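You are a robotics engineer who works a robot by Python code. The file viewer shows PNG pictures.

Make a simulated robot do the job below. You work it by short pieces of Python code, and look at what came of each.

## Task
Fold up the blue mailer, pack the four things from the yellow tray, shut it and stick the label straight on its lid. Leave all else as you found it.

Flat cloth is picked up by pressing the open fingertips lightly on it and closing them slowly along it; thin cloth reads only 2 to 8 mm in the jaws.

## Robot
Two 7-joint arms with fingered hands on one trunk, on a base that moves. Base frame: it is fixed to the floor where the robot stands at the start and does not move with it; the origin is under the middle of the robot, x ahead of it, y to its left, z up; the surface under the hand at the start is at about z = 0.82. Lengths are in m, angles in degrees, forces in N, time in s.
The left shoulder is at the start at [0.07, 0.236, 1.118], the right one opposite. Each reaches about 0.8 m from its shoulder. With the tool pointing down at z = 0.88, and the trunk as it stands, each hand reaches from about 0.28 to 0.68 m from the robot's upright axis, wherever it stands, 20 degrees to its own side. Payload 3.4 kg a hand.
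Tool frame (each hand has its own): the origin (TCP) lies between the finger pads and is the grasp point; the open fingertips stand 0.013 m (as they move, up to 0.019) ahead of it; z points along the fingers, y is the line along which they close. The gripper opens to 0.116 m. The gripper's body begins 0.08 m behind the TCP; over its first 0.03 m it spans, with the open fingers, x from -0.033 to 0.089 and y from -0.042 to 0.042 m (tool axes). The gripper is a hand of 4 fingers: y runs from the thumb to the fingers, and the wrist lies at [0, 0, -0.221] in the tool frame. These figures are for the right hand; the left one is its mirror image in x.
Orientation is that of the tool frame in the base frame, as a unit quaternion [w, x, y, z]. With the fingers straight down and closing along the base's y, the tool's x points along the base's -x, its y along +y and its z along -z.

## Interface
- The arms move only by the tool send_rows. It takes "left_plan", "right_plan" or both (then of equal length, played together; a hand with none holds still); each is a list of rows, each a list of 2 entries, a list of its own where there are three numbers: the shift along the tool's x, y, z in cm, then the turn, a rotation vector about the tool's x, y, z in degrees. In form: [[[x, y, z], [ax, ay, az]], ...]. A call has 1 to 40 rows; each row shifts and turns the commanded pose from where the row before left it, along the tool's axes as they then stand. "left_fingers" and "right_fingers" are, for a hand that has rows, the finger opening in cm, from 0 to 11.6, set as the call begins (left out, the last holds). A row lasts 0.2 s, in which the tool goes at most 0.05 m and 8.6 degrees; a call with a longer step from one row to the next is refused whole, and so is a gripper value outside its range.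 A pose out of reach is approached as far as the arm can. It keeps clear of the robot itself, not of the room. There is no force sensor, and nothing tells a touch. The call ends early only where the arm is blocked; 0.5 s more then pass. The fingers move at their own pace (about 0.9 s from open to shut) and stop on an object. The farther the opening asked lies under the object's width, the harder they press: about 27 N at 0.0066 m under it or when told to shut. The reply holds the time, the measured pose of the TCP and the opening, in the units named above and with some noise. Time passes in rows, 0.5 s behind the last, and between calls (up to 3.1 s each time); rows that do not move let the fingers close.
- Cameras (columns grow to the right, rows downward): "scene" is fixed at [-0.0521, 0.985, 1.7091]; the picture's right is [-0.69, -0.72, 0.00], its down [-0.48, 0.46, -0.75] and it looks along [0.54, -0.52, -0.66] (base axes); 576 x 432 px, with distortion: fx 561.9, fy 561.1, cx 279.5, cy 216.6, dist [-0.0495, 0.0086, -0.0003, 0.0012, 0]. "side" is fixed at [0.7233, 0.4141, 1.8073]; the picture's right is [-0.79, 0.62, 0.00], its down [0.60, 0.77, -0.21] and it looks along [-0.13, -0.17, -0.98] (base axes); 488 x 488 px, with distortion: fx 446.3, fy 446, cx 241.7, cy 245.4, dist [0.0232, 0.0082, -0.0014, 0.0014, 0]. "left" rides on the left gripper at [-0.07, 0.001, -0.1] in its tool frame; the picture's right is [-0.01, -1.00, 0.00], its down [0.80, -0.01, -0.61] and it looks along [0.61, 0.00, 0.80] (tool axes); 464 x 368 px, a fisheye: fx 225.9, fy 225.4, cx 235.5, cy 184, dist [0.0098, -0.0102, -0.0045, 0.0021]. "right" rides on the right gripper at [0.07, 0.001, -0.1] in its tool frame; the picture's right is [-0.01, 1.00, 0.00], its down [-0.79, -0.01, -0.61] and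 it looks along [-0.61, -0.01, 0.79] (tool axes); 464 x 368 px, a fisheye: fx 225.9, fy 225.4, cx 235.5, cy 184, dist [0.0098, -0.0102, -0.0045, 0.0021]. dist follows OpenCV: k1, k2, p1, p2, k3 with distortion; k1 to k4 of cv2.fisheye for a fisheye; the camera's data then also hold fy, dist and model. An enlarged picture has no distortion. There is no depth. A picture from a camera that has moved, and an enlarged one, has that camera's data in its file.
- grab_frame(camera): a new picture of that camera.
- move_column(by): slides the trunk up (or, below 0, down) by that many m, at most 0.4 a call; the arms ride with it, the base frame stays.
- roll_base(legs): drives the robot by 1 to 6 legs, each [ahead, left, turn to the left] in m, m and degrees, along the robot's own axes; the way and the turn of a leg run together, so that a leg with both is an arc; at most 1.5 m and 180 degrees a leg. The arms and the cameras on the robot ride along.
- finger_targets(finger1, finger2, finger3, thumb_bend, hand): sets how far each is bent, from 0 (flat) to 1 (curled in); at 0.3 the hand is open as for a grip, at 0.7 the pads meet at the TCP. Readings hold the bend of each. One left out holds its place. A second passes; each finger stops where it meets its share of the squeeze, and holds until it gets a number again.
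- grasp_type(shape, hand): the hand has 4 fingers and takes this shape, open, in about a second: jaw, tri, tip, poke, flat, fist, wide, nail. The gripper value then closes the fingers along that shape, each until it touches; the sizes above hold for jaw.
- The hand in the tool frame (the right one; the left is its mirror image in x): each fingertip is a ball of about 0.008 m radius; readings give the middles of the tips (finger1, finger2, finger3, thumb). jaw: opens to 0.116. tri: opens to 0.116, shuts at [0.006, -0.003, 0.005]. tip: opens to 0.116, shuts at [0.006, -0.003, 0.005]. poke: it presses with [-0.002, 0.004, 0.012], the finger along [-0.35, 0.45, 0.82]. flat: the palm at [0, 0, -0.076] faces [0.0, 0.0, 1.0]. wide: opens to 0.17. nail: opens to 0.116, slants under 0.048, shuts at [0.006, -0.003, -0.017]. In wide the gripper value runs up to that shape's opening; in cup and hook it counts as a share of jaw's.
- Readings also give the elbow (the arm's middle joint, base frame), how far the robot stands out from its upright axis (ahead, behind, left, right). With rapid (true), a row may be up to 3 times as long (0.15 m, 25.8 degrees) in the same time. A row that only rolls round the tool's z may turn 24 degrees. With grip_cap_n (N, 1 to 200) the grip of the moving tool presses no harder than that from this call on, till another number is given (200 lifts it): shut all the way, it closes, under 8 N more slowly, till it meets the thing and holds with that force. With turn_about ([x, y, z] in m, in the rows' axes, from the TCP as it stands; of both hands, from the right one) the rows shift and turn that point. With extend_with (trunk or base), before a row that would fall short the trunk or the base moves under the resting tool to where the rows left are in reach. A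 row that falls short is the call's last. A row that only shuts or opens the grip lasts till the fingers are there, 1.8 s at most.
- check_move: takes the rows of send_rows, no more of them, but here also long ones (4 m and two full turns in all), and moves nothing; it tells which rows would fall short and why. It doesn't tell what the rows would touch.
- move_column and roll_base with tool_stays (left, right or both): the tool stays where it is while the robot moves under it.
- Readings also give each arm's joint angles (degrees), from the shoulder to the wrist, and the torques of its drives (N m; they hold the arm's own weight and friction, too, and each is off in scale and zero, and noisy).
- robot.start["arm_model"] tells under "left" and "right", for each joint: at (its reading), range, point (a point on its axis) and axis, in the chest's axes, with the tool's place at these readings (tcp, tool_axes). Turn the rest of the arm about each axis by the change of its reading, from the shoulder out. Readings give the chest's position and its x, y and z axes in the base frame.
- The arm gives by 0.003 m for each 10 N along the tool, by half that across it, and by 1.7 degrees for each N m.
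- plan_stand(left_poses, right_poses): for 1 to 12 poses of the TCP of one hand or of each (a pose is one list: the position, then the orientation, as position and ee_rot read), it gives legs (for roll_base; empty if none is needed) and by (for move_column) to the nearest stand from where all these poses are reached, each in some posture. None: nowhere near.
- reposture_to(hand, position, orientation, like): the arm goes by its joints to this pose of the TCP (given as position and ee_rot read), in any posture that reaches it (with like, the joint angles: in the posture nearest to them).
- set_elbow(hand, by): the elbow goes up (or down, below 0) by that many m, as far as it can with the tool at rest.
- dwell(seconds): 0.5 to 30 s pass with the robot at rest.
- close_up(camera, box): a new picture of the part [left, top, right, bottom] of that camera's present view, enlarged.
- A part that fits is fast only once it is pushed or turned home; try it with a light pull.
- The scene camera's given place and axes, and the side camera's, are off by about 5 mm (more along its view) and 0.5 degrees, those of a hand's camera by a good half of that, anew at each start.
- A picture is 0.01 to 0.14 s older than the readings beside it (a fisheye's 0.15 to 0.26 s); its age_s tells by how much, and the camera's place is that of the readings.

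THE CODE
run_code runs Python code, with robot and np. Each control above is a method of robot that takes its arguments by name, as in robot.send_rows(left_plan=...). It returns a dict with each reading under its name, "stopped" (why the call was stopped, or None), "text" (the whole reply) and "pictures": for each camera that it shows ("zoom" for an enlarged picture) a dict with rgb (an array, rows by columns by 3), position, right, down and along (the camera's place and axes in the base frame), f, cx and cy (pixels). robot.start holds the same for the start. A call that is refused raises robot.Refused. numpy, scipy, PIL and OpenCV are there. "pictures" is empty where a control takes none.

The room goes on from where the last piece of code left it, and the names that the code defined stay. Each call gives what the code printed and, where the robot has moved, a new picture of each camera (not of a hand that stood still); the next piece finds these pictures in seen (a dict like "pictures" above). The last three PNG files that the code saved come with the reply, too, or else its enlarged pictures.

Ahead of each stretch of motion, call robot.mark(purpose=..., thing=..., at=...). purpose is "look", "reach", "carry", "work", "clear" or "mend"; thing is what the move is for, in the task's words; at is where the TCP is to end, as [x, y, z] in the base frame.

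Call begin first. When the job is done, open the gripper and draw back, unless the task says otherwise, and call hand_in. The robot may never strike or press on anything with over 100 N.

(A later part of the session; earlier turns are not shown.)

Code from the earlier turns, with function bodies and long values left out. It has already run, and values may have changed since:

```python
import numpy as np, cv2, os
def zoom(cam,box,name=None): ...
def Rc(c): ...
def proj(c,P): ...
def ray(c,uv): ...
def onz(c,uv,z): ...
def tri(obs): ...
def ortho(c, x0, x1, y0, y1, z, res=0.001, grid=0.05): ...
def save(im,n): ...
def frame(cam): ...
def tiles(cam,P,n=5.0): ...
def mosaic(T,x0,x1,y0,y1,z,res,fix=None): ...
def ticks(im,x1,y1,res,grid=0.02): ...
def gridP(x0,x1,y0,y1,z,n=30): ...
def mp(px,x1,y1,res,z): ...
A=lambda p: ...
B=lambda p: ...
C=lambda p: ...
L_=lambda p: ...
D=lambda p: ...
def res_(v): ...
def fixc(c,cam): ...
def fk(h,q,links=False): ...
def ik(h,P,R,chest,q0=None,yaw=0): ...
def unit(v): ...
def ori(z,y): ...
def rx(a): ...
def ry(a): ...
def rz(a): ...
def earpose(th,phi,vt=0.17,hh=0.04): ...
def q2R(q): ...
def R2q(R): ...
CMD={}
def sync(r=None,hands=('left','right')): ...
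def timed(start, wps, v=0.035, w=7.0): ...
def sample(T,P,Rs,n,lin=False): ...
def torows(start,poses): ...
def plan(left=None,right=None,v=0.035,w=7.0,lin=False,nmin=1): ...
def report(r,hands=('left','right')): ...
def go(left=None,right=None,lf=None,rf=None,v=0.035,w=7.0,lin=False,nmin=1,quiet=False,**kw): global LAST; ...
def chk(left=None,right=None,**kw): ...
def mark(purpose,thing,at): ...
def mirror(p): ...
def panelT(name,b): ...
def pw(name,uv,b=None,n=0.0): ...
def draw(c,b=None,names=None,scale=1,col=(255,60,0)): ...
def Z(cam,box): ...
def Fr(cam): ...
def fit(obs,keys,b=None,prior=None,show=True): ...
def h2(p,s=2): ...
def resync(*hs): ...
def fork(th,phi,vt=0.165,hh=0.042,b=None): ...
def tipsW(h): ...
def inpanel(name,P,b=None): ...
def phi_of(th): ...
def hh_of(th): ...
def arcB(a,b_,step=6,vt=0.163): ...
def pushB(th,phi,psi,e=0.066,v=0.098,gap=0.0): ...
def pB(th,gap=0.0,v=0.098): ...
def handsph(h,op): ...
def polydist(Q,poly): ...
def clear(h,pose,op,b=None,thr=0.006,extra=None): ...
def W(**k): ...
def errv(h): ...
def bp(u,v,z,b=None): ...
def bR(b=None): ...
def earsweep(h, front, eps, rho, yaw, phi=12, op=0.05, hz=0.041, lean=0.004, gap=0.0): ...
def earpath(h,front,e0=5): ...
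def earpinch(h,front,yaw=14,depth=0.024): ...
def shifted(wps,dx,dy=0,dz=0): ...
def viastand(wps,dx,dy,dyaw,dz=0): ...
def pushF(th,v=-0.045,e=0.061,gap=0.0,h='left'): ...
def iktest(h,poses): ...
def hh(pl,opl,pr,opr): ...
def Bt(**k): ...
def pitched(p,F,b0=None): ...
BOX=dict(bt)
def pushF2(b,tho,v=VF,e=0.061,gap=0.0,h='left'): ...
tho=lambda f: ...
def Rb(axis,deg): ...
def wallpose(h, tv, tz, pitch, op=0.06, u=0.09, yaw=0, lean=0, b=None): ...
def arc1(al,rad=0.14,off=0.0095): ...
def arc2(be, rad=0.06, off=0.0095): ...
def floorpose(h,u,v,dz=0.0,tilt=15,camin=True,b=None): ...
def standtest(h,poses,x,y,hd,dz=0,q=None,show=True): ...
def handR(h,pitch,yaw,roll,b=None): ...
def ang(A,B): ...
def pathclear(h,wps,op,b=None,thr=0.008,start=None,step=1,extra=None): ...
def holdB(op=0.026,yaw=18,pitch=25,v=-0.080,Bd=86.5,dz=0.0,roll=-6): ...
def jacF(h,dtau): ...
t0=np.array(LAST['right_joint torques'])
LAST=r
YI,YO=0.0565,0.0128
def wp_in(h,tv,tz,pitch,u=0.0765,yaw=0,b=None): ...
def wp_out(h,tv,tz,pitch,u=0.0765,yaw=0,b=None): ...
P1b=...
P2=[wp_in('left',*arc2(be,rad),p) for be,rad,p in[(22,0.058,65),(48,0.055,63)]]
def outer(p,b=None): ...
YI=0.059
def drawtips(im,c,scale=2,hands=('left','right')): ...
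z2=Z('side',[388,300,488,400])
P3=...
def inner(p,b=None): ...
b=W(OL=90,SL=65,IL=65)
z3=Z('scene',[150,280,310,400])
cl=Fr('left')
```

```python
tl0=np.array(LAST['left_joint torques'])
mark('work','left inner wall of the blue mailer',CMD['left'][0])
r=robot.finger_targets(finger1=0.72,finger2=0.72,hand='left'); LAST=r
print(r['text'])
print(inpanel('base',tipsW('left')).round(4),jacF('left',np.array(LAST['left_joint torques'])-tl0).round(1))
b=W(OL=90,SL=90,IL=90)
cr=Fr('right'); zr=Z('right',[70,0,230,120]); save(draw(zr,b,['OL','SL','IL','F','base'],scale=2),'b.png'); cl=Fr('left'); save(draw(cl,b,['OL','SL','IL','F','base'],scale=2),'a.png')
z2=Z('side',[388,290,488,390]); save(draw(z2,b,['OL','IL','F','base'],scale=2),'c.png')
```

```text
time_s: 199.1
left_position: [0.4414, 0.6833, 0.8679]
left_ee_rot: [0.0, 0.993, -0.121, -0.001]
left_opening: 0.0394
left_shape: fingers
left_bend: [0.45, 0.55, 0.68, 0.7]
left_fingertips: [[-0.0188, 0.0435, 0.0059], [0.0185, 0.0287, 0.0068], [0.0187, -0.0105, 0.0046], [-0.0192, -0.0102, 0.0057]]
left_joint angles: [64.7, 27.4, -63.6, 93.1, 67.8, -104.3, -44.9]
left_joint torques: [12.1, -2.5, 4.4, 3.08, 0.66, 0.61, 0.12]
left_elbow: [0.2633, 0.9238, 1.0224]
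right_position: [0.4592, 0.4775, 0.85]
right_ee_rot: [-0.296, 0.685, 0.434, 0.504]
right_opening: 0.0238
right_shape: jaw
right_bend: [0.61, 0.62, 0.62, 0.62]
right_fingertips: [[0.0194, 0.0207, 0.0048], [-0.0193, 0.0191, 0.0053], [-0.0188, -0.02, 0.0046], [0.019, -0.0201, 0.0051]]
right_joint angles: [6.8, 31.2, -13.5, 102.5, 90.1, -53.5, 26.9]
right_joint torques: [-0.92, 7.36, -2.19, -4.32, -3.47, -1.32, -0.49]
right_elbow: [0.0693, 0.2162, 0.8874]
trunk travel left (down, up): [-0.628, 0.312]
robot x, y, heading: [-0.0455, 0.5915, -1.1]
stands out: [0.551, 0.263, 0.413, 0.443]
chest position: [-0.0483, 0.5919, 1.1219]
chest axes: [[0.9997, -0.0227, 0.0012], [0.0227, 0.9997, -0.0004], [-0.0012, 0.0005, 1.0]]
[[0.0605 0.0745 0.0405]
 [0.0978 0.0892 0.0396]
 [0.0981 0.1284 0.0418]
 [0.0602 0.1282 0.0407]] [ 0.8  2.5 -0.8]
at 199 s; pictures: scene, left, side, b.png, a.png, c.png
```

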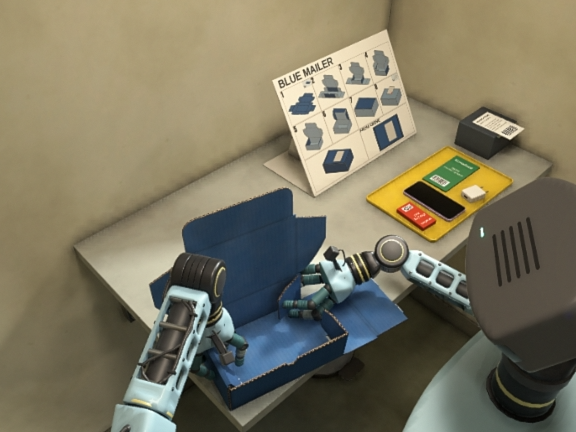

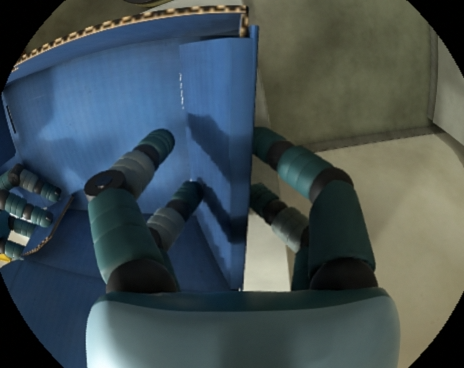

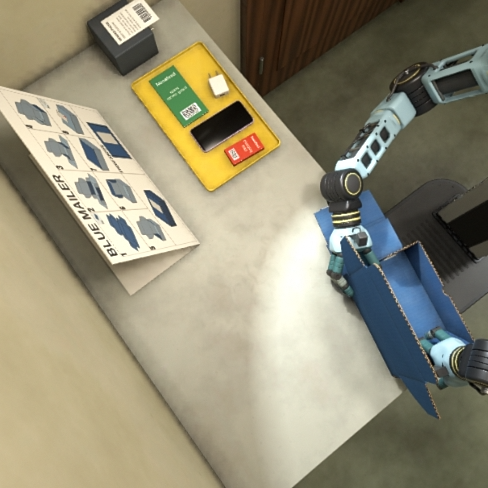

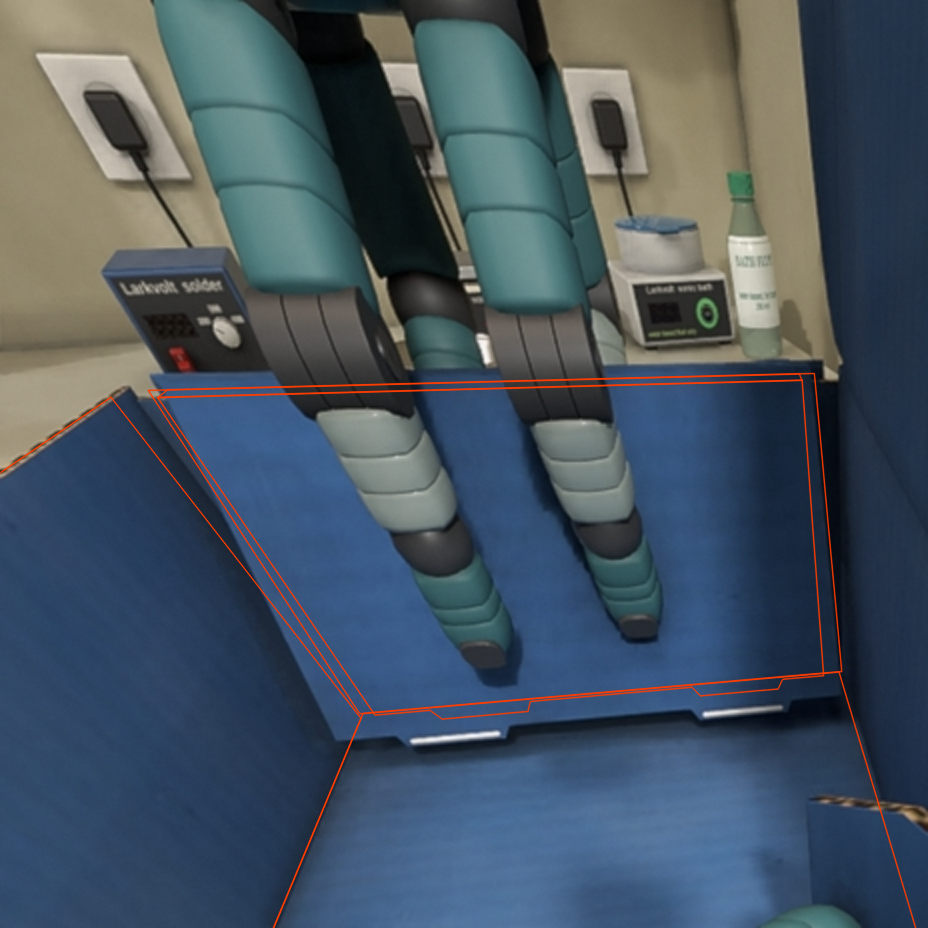

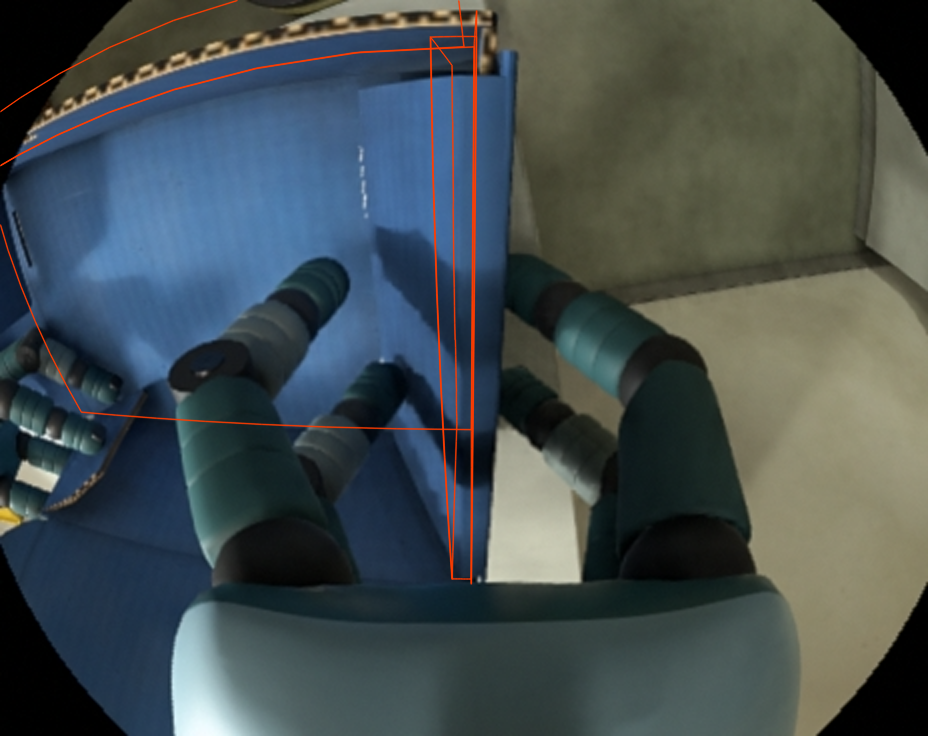

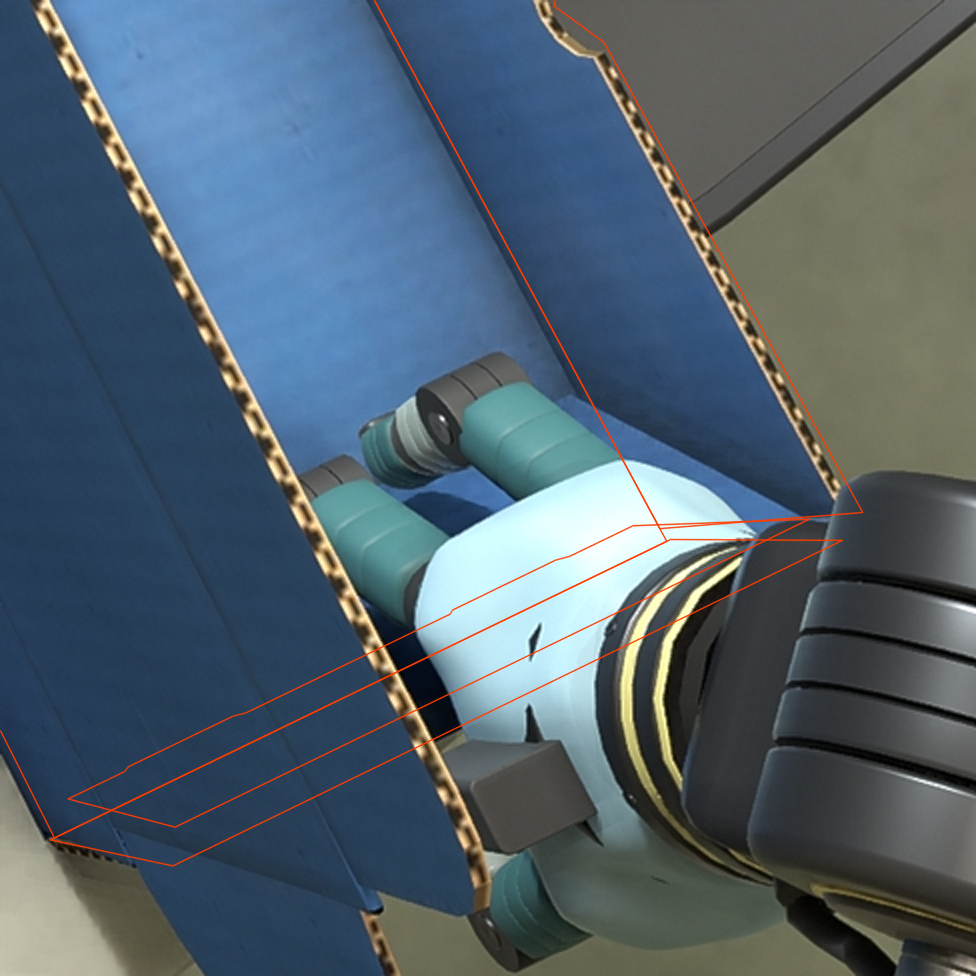

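```python
r=robot.dwell(seconds=1.5); LAST=r
print(r['time_s'],r['left_bend'],r['left_fingertips'])
print(inpanel('base',tipsW('left')).round(4),jacF('left',np.array(LAST['left_joint torques'])-tl0).round(1))
def look2(b):
    zr=Z('right',[70,0,230,120]); save(draw(zr,b,['OL','SL','IL','F','base'],scale=2),'b.png'); cl=Fr('left'); save(draw(cl,b,['OL','SL','IL','F','base'],scale=2),'a.png')
look2(b)
```

```text
200.8 [0.45, 0.55, 0.68, 0.7] [[-0.0188, 0.0435, 0.0059], [0.0186, 0.0281, 0.0068], [0.0187, -0.0105, 0.0046], [-0.0192, -0.0102, 0.0057]]
[[0.0605 0.0747 0.0403]
 [0.098  0.0899 0.0394]
 [0.0982 0.1285 0.0417]
 [0.0603 0.1284 0.0406]] [ 1.5  2.2 -1.2]
at 201 s; pictures: scene, side, b.png, a.png
```

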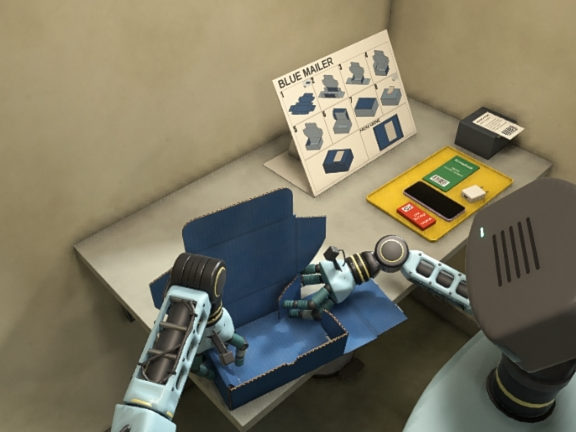

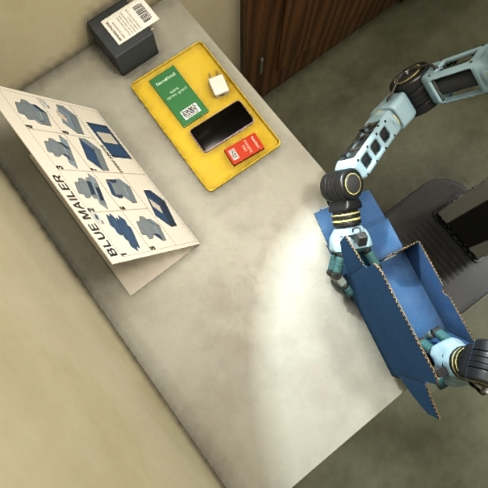

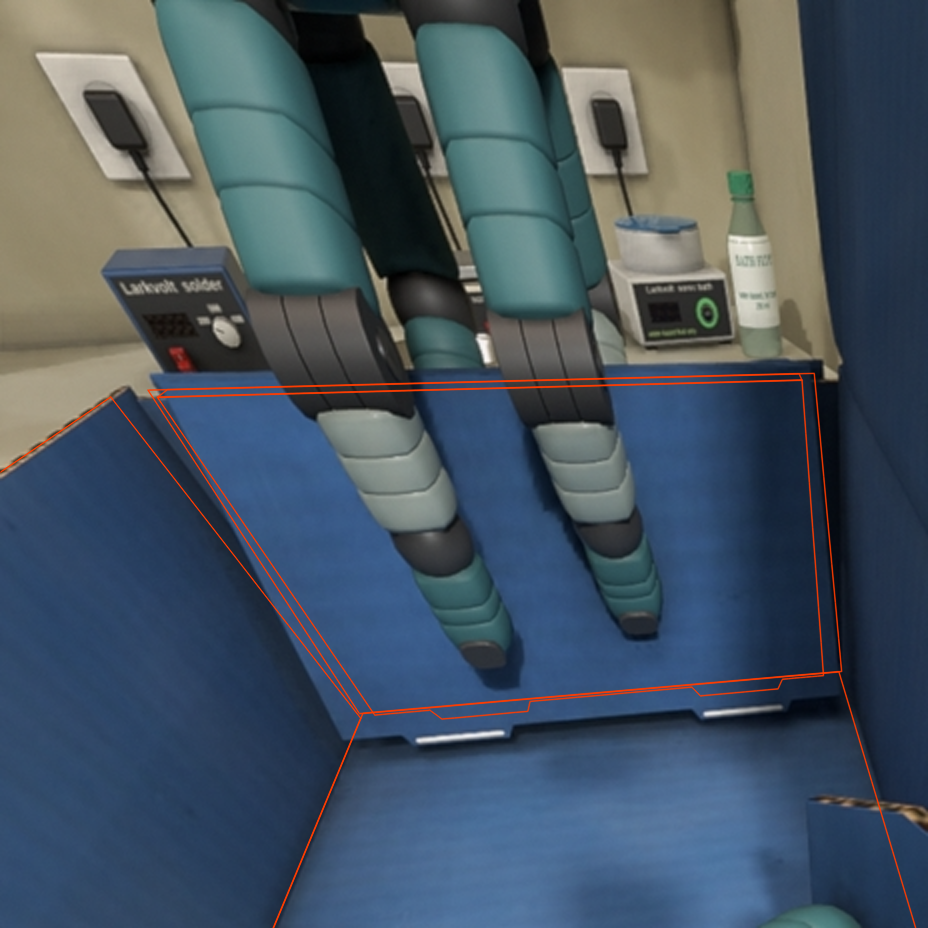

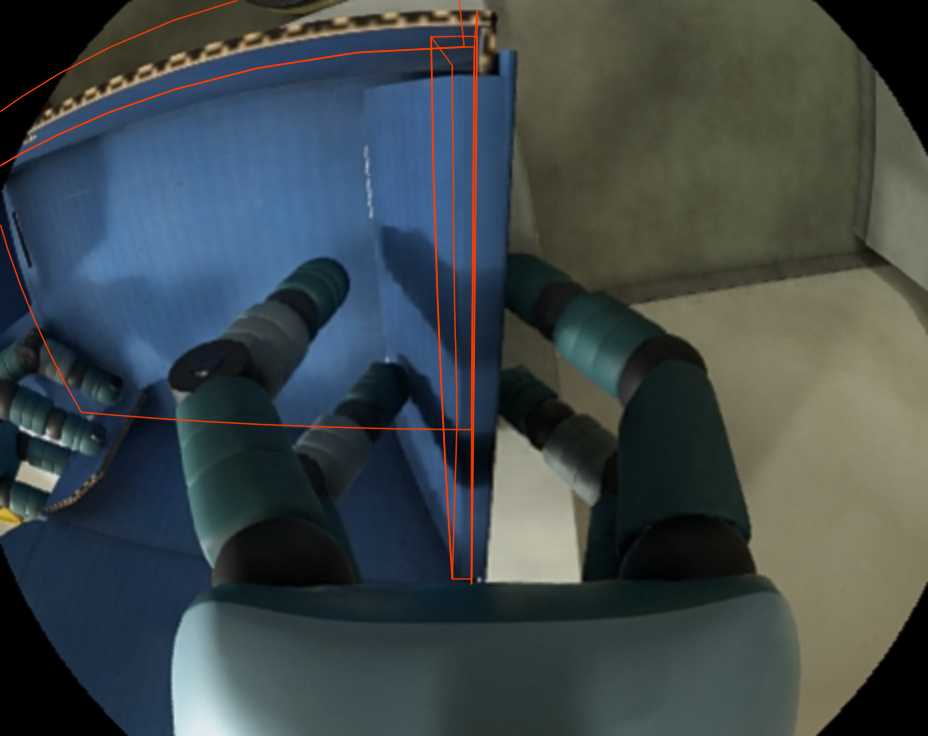

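```python
Pp=(CMD['left'][0]+bR()@[0,-0.001,-0.016],CMD['left'][1])
mark('work','left inner wall of the blue mailer',Pp[0])
go(left=[Pp],lf=0,nmin=6)
print(LAST['left_bend'],inpanel('base',tipsW('left')).round(4),jacF('left',np.array(LAST['left_joint torques'])-tl0).round(1))
look2(b)
```

```text
rows 6
t 202.6 stopped None
  left [0.4397 0.6826 0.8525] err mm [1.8 1.3 2. ] deg [-0.  -0.1 -0.1] open 0.0153 q [63, 27, -64, 93, 66, -103, -45]
  right [0.4591 0.4775 0.85  ] err mm [-0.7  1.4  7.7] deg [0.8 0.6 0.2] open 0.0239 q [7, 31, -14, 102, 90, -54, 27]
[0.57, 0.57, 0.66, 0.68] [[0.059  0.0896 0.0258]
 [0.0966 0.0902 0.0258]
 [0.0975 0.1296 0.0256]
 [0.0589 0.1297 0.0248]] [0.9 0.9 1.9]
at 203 s; pictures: scene, left, side, b.png, a.png
```

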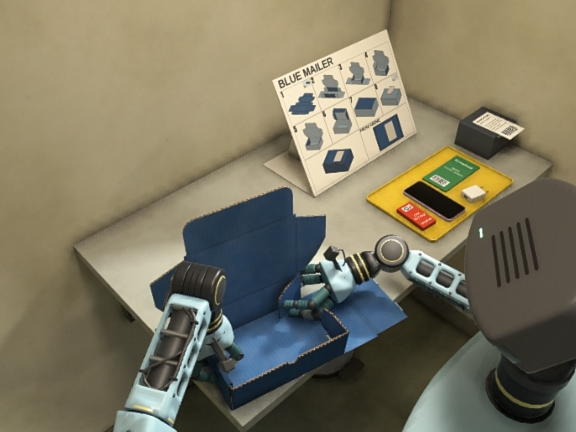

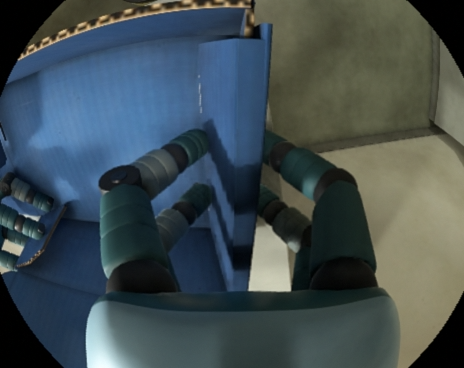

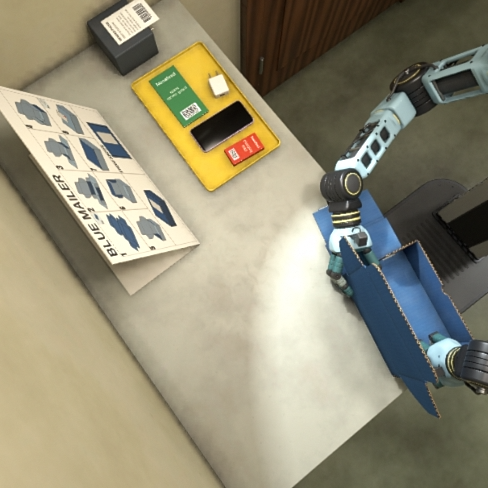

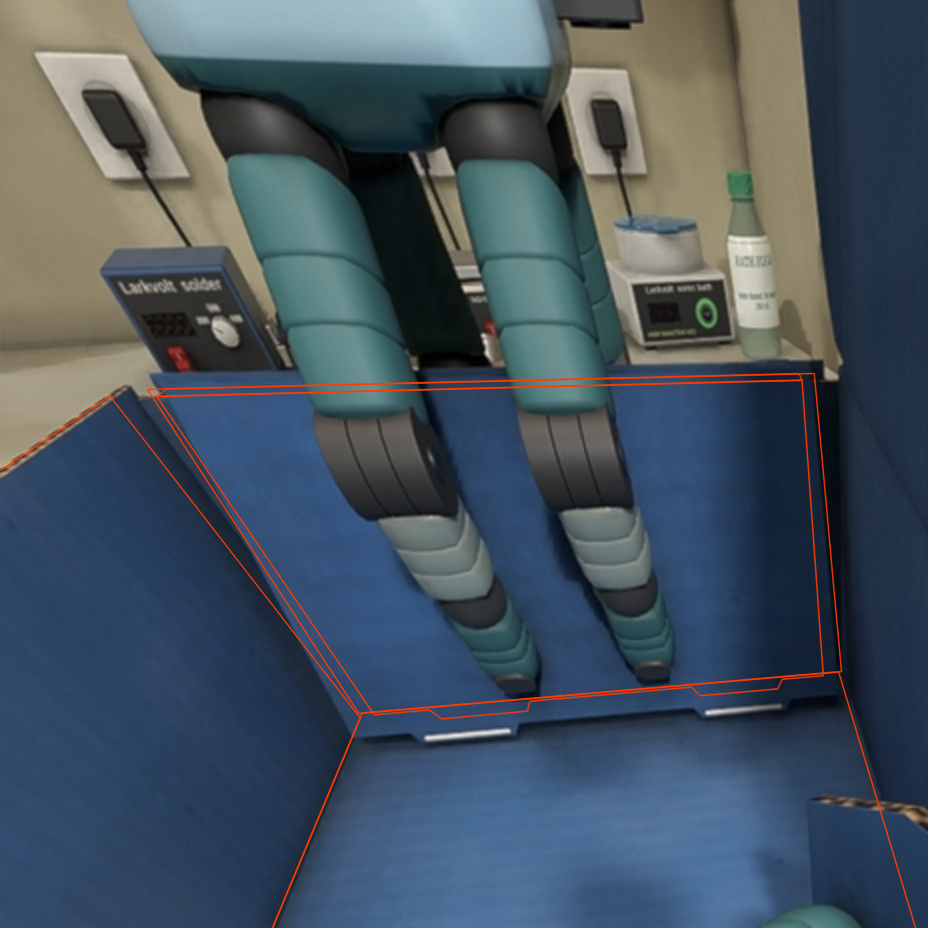

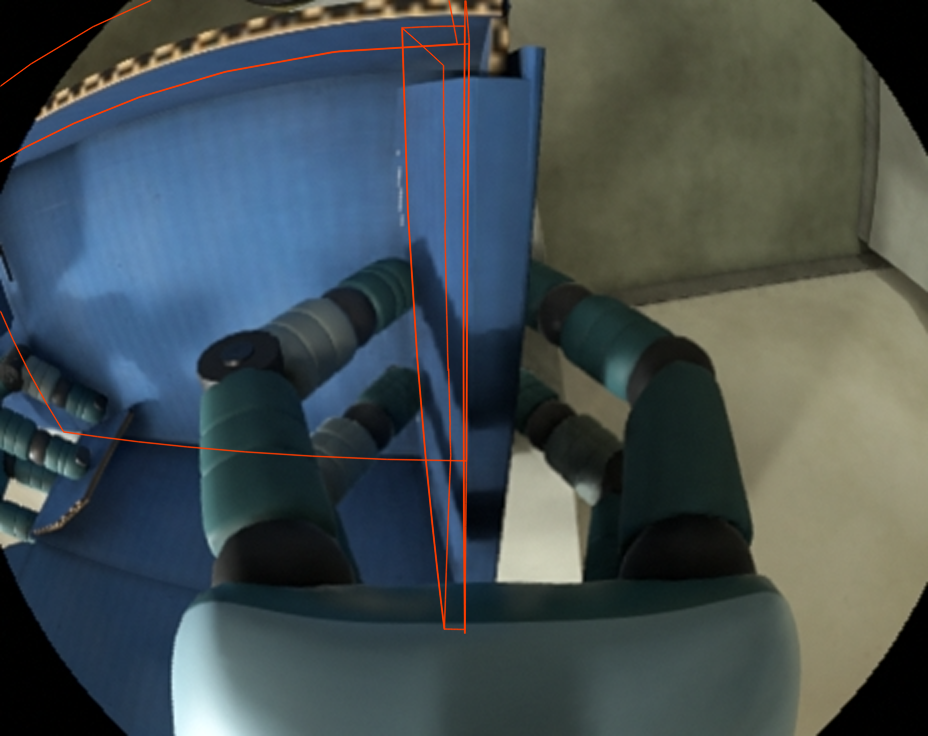

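```python
r=robot.dwell(seconds=1.0); LAST=r
print(LAST['left_bend'],LAST['left_fingertips'],inpanel('base',tipsW('left')).round(4),jacF('left',np.array(LAST['left_joint torques'])-tl0).round(1))
zl=Z('left',[170,0,300,103]); save(cv2.resize(zl['rgb'],None,fx=2,fy=2,interpolation=cv2.INTER_CUBIC),'a.png')
z3=Z('scene',[190,340,286,412]); save(draw(z3,b,['OL','SL','IL','F','base'],scale=2),'b.png')
zr=Z('right',[120,70,220,150]); save(draw(zr,b,['OL','SL','IL','F','base'],scale=2),'c.png')
```

```text
[0.67, 0.67, 0.72, 0.76] [[-0.0188, 0.0129, 0.0013], [0.0191, 0.0135, 0.0024], [0.0197, -0.0059, 0.002], [-0.0188, -0.0062, 0.0016]] [[0.0594 0.1071 0.0267]
 [0.0973 0.1066 0.0257]
 [0.0979 0.126  0.0262]
 [0.0594 0.1262 0.0265]] [ 1.2  9.6 -4.8]
at 204 s; pictures: scene, side, a.png, b.png, c.png
```

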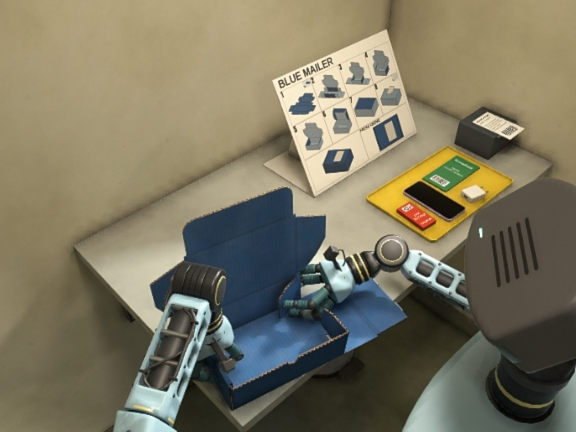

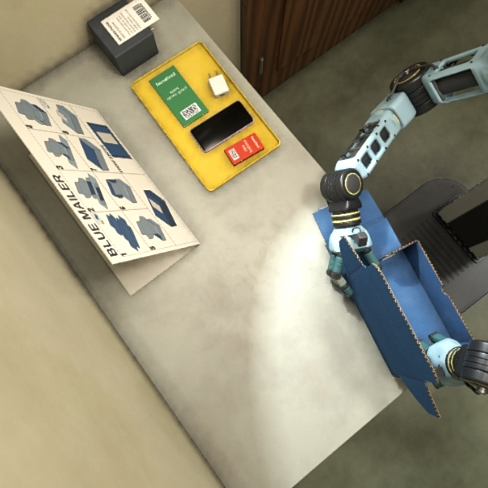

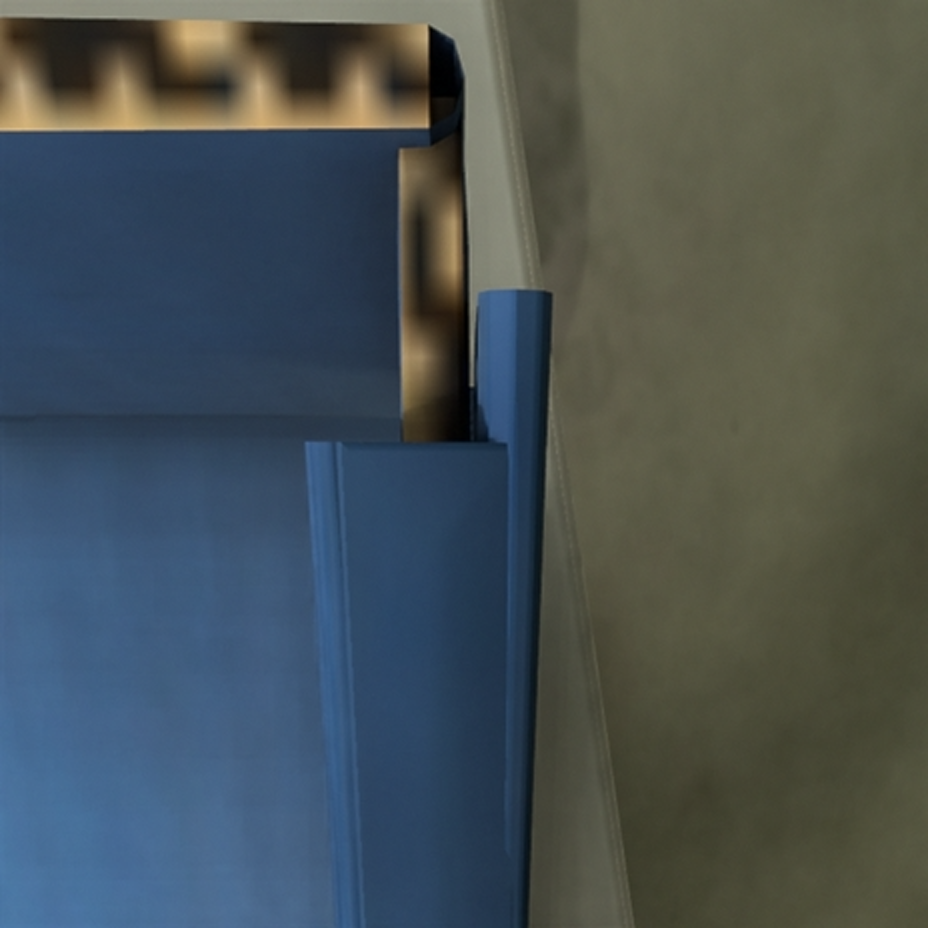

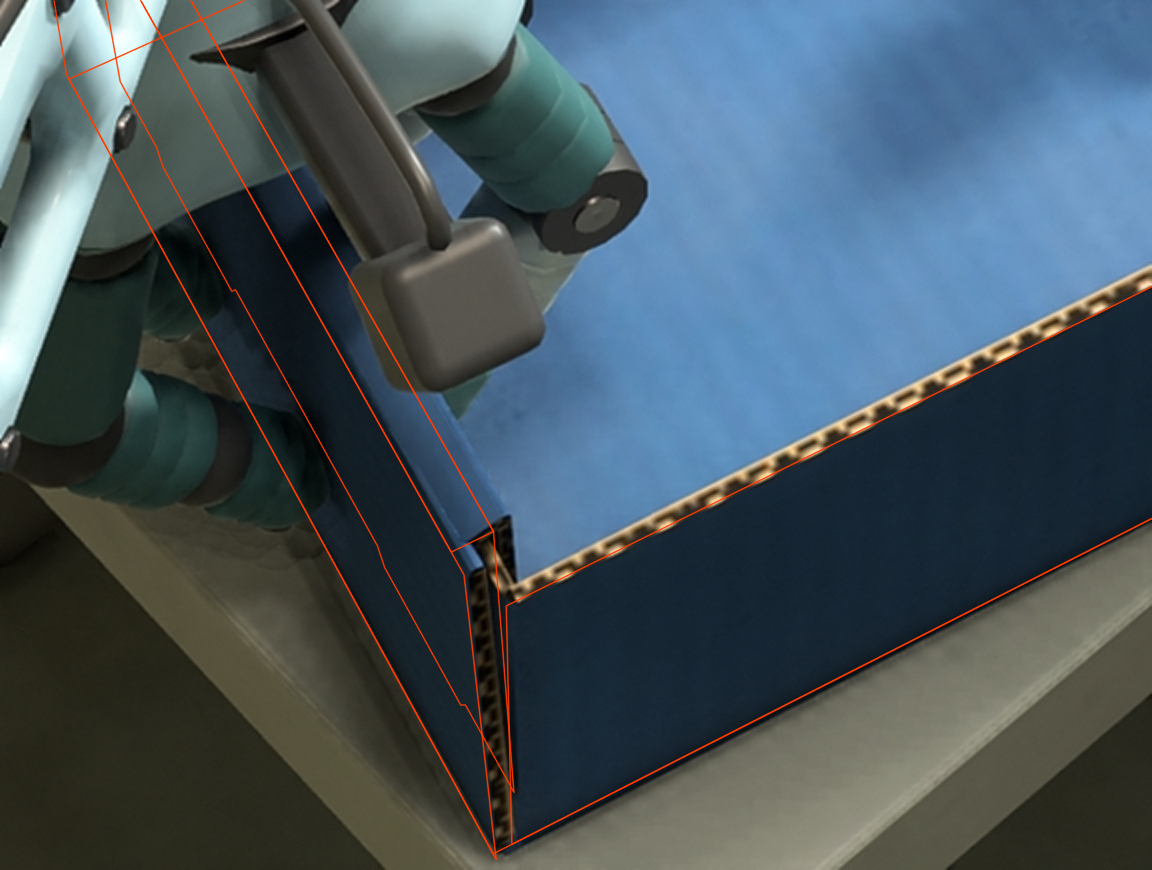

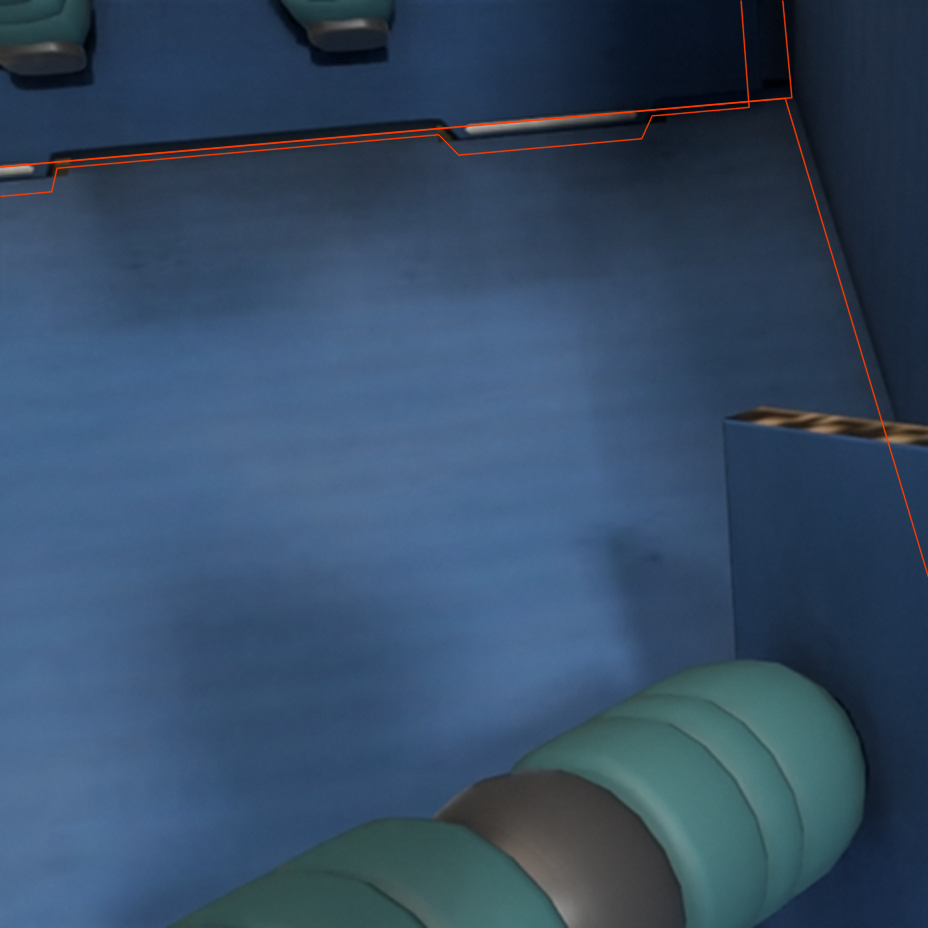

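```python
zr0=Z('right',[95,70,200,110]); save(cv2.resize(zr0['rgb'],None,fx=2,fy=2,interpolation=cv2.INTER_CUBIC)[250:650],'a.png')
Pp=(CMD['left'][0]+bR()@[0,0.0015,-0.010],CMD['left'][1])
mark('work','left inner wall of the blue mailer',Pp[0])
go(left=[Pp],nmin=3)
print(LAST['left_bend'],inpanel('base',tipsW('left')).round(4),jacF('left',np.array(LAST['left_joint torques'])-tl0).round(1))
zr1=Z('right',[95,70,200,110]); save(cv2.resize(zr1['rgb'],None,fx=2,fy=2,interpolation=cv2.INTER_CUBIC)[250:650],'b.png')
z3=Z('scene',[190,340,286,412]); save(draw(z3,b,['OL','SL','IL','F','base'],scale=2),'c.png')
```

```text
rows 3
t 205.0 stopped None
  left [0.439  0.6863 0.8489] err mm [0.7 3.5 8.4] deg [-0.2 -0.3  0. ] open 0.0114 q [63, 28, -64, 93, 66, -102, -46]
  right [0.4588 0.4774 0.8498] err mm [-1.   1.3  7.5] deg [ 0.7  0.2 -0.1] open 0.0244 q [7, 31, -14, 102, 90, -53, 27]
[0.68, 0.68, 0.72, 0.76] [[0.0576 0.1074 0.026 ]
 [0.0959 0.1067 0.0264]
 [0.0961 0.1262 0.0255]
 [0.0572 0.1257 0.0255]] [-0.   9.7 15.3]
at 205 s; pictures: scene, side, a.png, b.png, c.png
```

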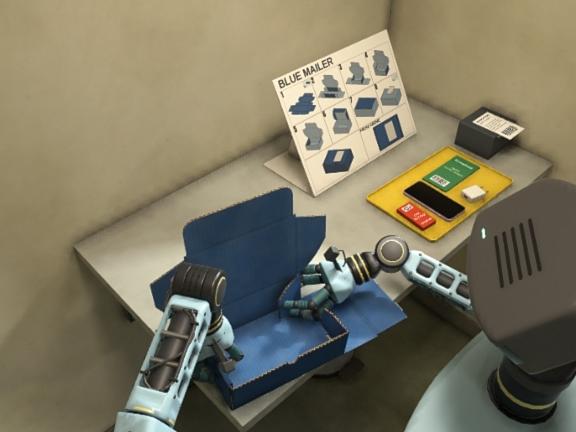

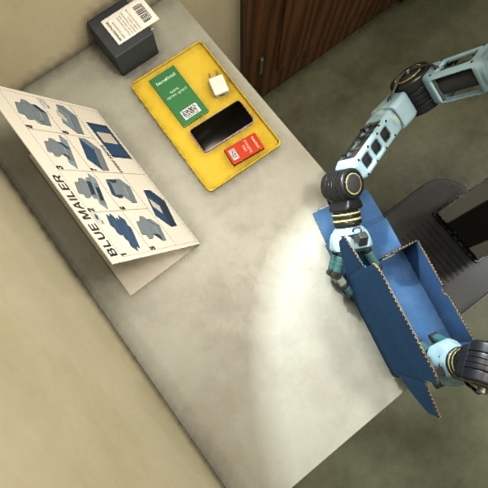

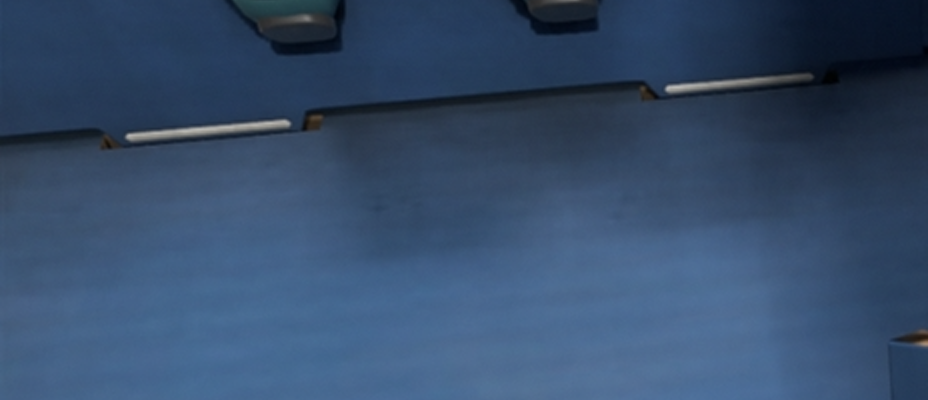

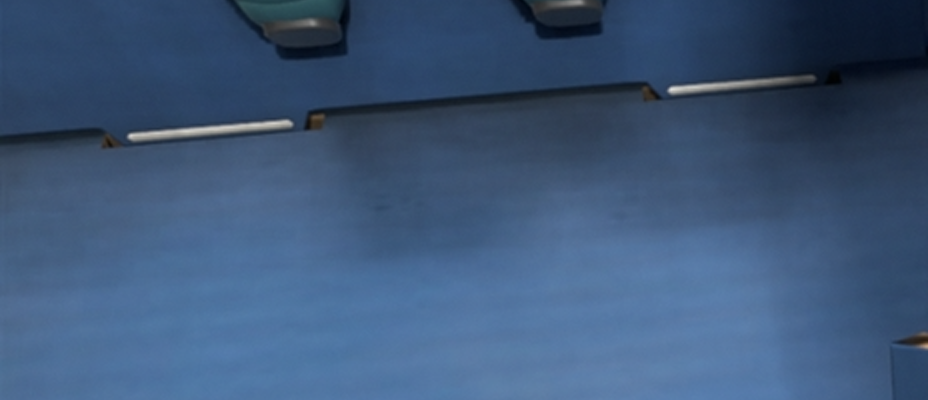

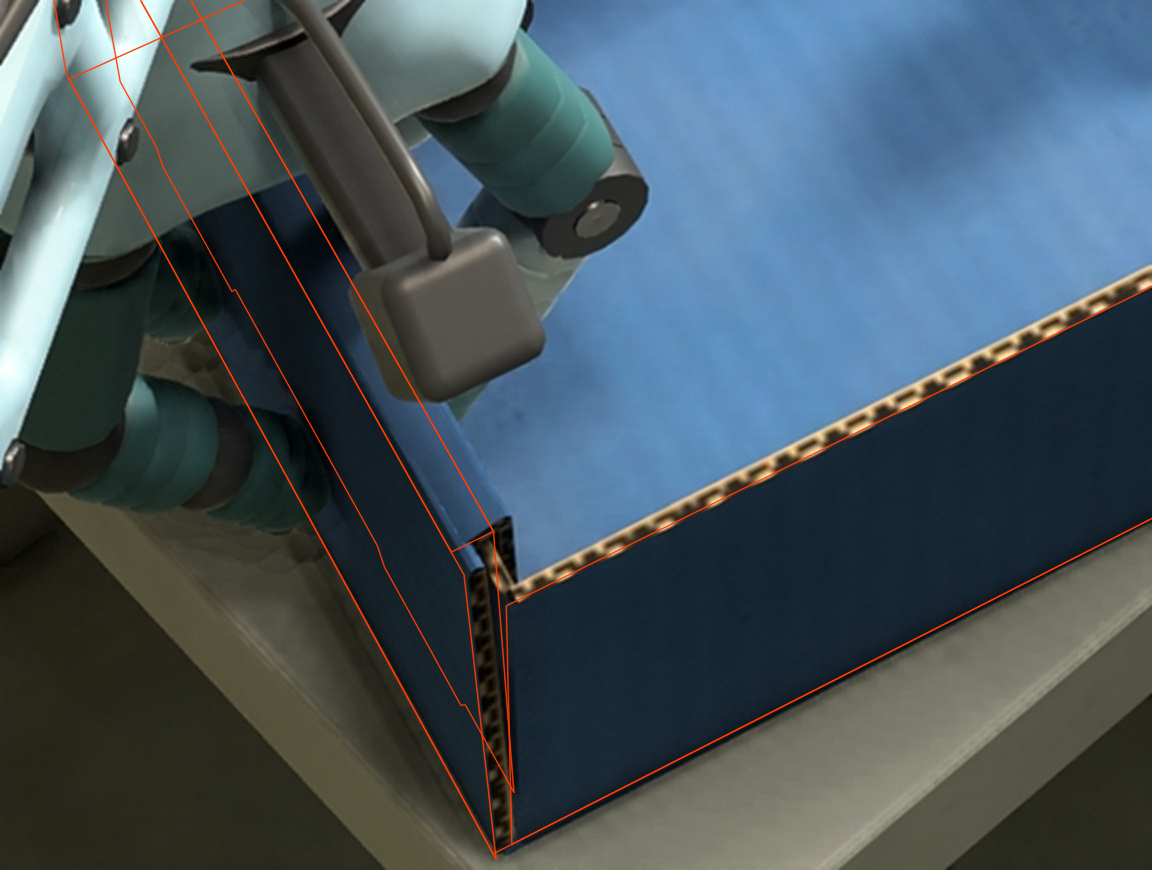

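```python
Pp=(CMD['left'][0]+bR()@[0,0.0,0.012],CMD['left'][1])
mark('clear','left side wall of the blue mailer',Pp[0])
go(left=[Pp],lf=3,nmin=4)
print(LAST['left_bend'],inpanel('base',tipsW('left')).round(4),jacF('left',np.array(LAST['left_joint torques'])-tl0).round(1))
zr1=Z('right',[95,70,200,110]); save(cv2.resize(zr1['rgb'],None,fx=2,fy=2,interpolation=cv2.INTER_CUBIC)[250:650],'b.png')
z3=Z('scene',[190,340,286,412]); save(draw(z3,b,['OL','SL','IL','F','base'],scale=2),'c.png')
```

```text
rows 4
t 206.8 stopped None
  left [0.4392 0.6827 0.8534] err mm [ 0.9 -0.1  0.9] deg [-0.1 -0.1  0. ] open 0.0315 q [63, 28, -64, 93, 67, -103, -45]
  right [0.459  0.4771 0.8491] err mm [-0.8  1.   6.8] deg [ 0.9  0.5 -0.2] open 0.0243 q [7, 31, -14, 102, 90, -53, 27]
[0.6, 0.6, 0.59, 0.59] [[0.058  0.0932 0.0274]
 [0.0964 0.0933 0.0271]
 [0.0961 0.1406 0.027 ]
 [0.0586 0.1399 0.0281]] [ 0.8 -2.5 -2.4]
at 207 s; pictures: scene, left, side, b.png, c.png
```

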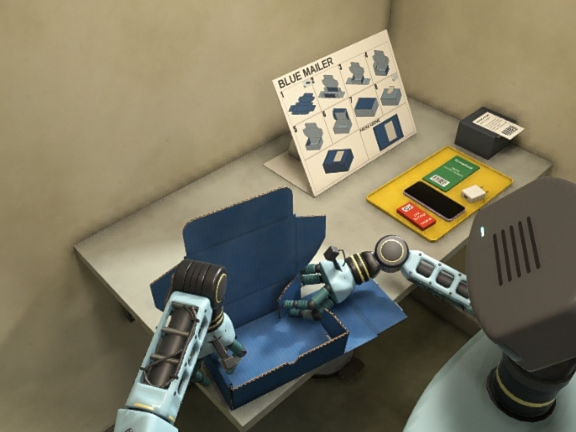

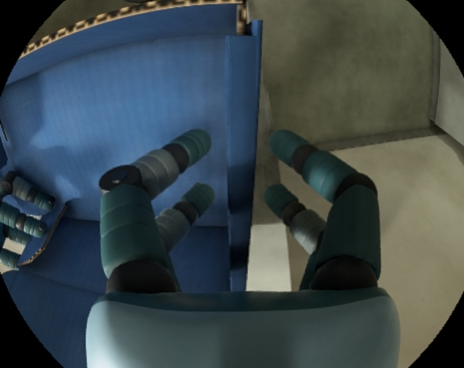

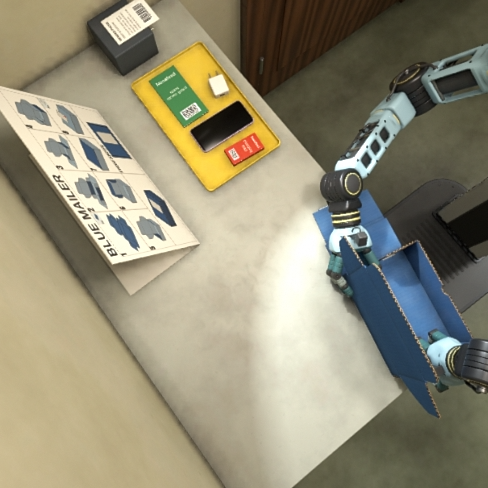

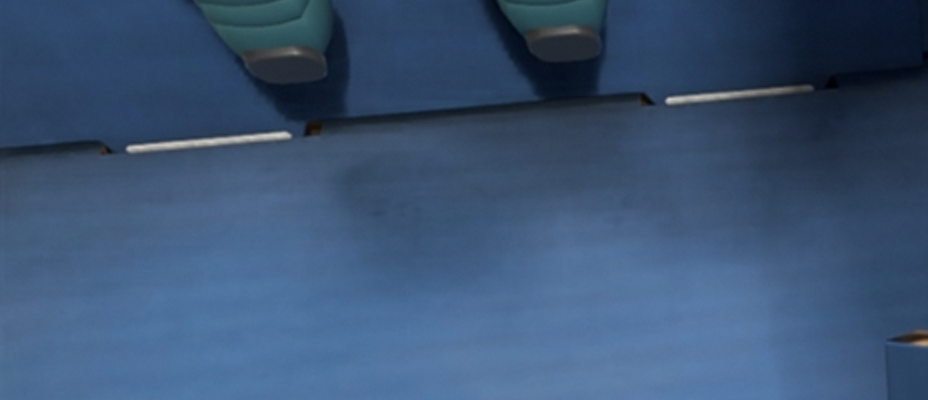

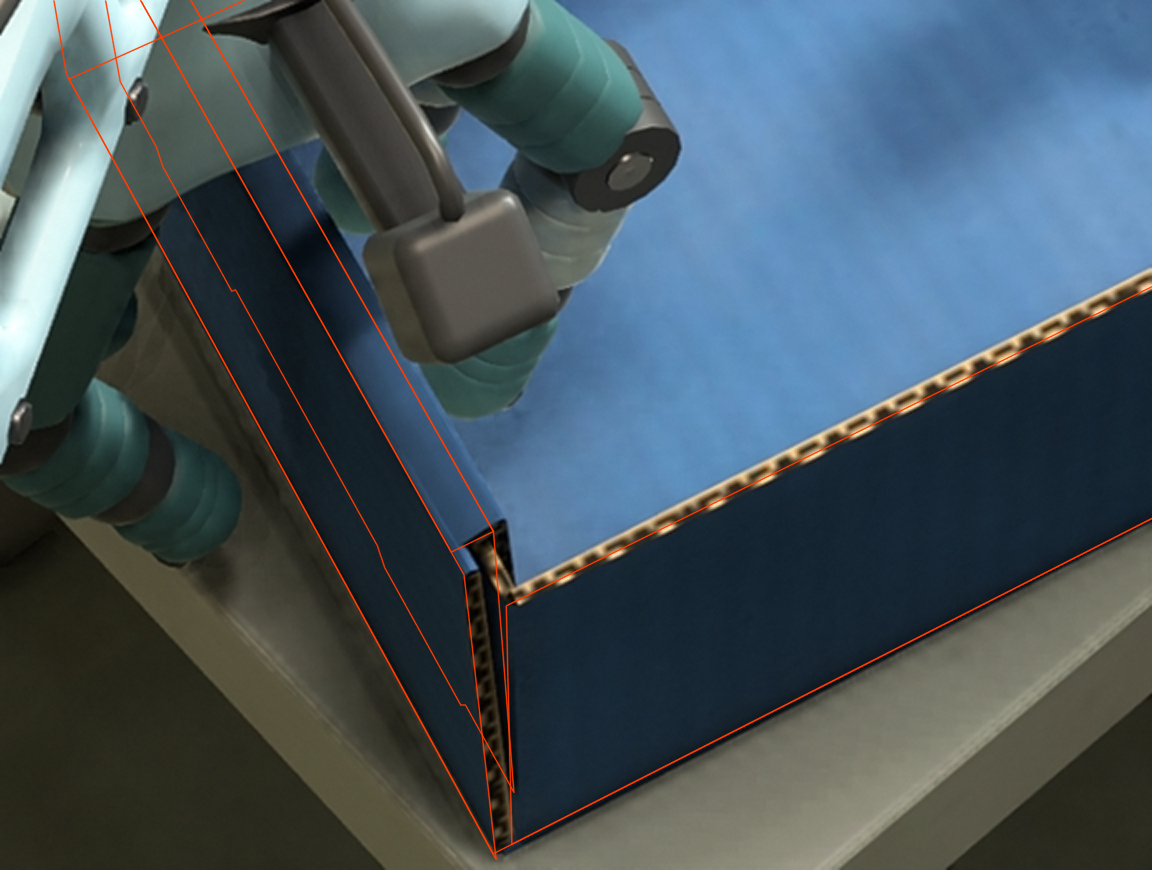

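```python
resync('left'); RL=CMD['left'][1]
BOX.update(OL=90,SL=90,IL=90,FEL=90,BEL=90)
mark('work','left inner wall of the blue mailer',bp(0.0765,0.1228,0.0815))
go(left=[(bp(0.0765,0.117,0.085),RL),(bp(0.0765,0.120,0.104),RL)],v=0.03,quiet=True)
go(left=[(bp(0.0765,0.1228,0.100),RL)],lf=0,nmin=3,quiet=True)
tl0=np.array(LAST['left_joint torques']); print(inpanel('base',tipsW('left')).round(4))
go(left=[(bp(0.0765,0.1228,0.0805),RL)],nmin=4)
print(LAST['left_bend'],inpanel('base',tipsW('left')).round(4),jacF('left',np.array(LAST['left_joint torques'])-tl0).round(1))
zr1=Z('right',[95,70,200,110]); save(cv2.resize(zr1['rgb'],None,fx=2,fy=2,interpolation=cv2.INTER_CUBIC)[250:650],'b.png')
z3=Z('scene',[170,310,286,412]); save(draw(z3,BOX,['OL','SL','IL','F','base'],scale=2),'c.png')
```

```text
[[0.0559 0.1124 0.0948]
 [0.0949 0.1147 0.094 ]
 [0.0943 0.1343 0.0944]
 [0.0563 0.1337 0.0947]]
rows 4
t 210.6 stopped None
  left [0.4387 0.686  0.9114] err mm [-1.  -2.7  9.4] deg [-0.5 -0.3  0. ] open 0.0001 q [77, 31, -72, 94, 80, -101, -42]
  right [0.4582 0.4775 0.8486] err mm [-1.6  1.4  6.3] deg [ 1.   0.2 -0.1] open 0.0243 q [7, 31, -14, 102, 90, -53, 27]
[0.72, 0.73, 0.71, 0.71] [[0.0573 0.115  0.0863]
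 [0.0955 0.1175 0.0859]
 [0.0947 0.1272 0.0855]
 [0.0575 0.1229 0.0872]] [ 0.5 -1.1 22.1]
at 211 s; pictures: scene, left, side, b.png, c.png
```

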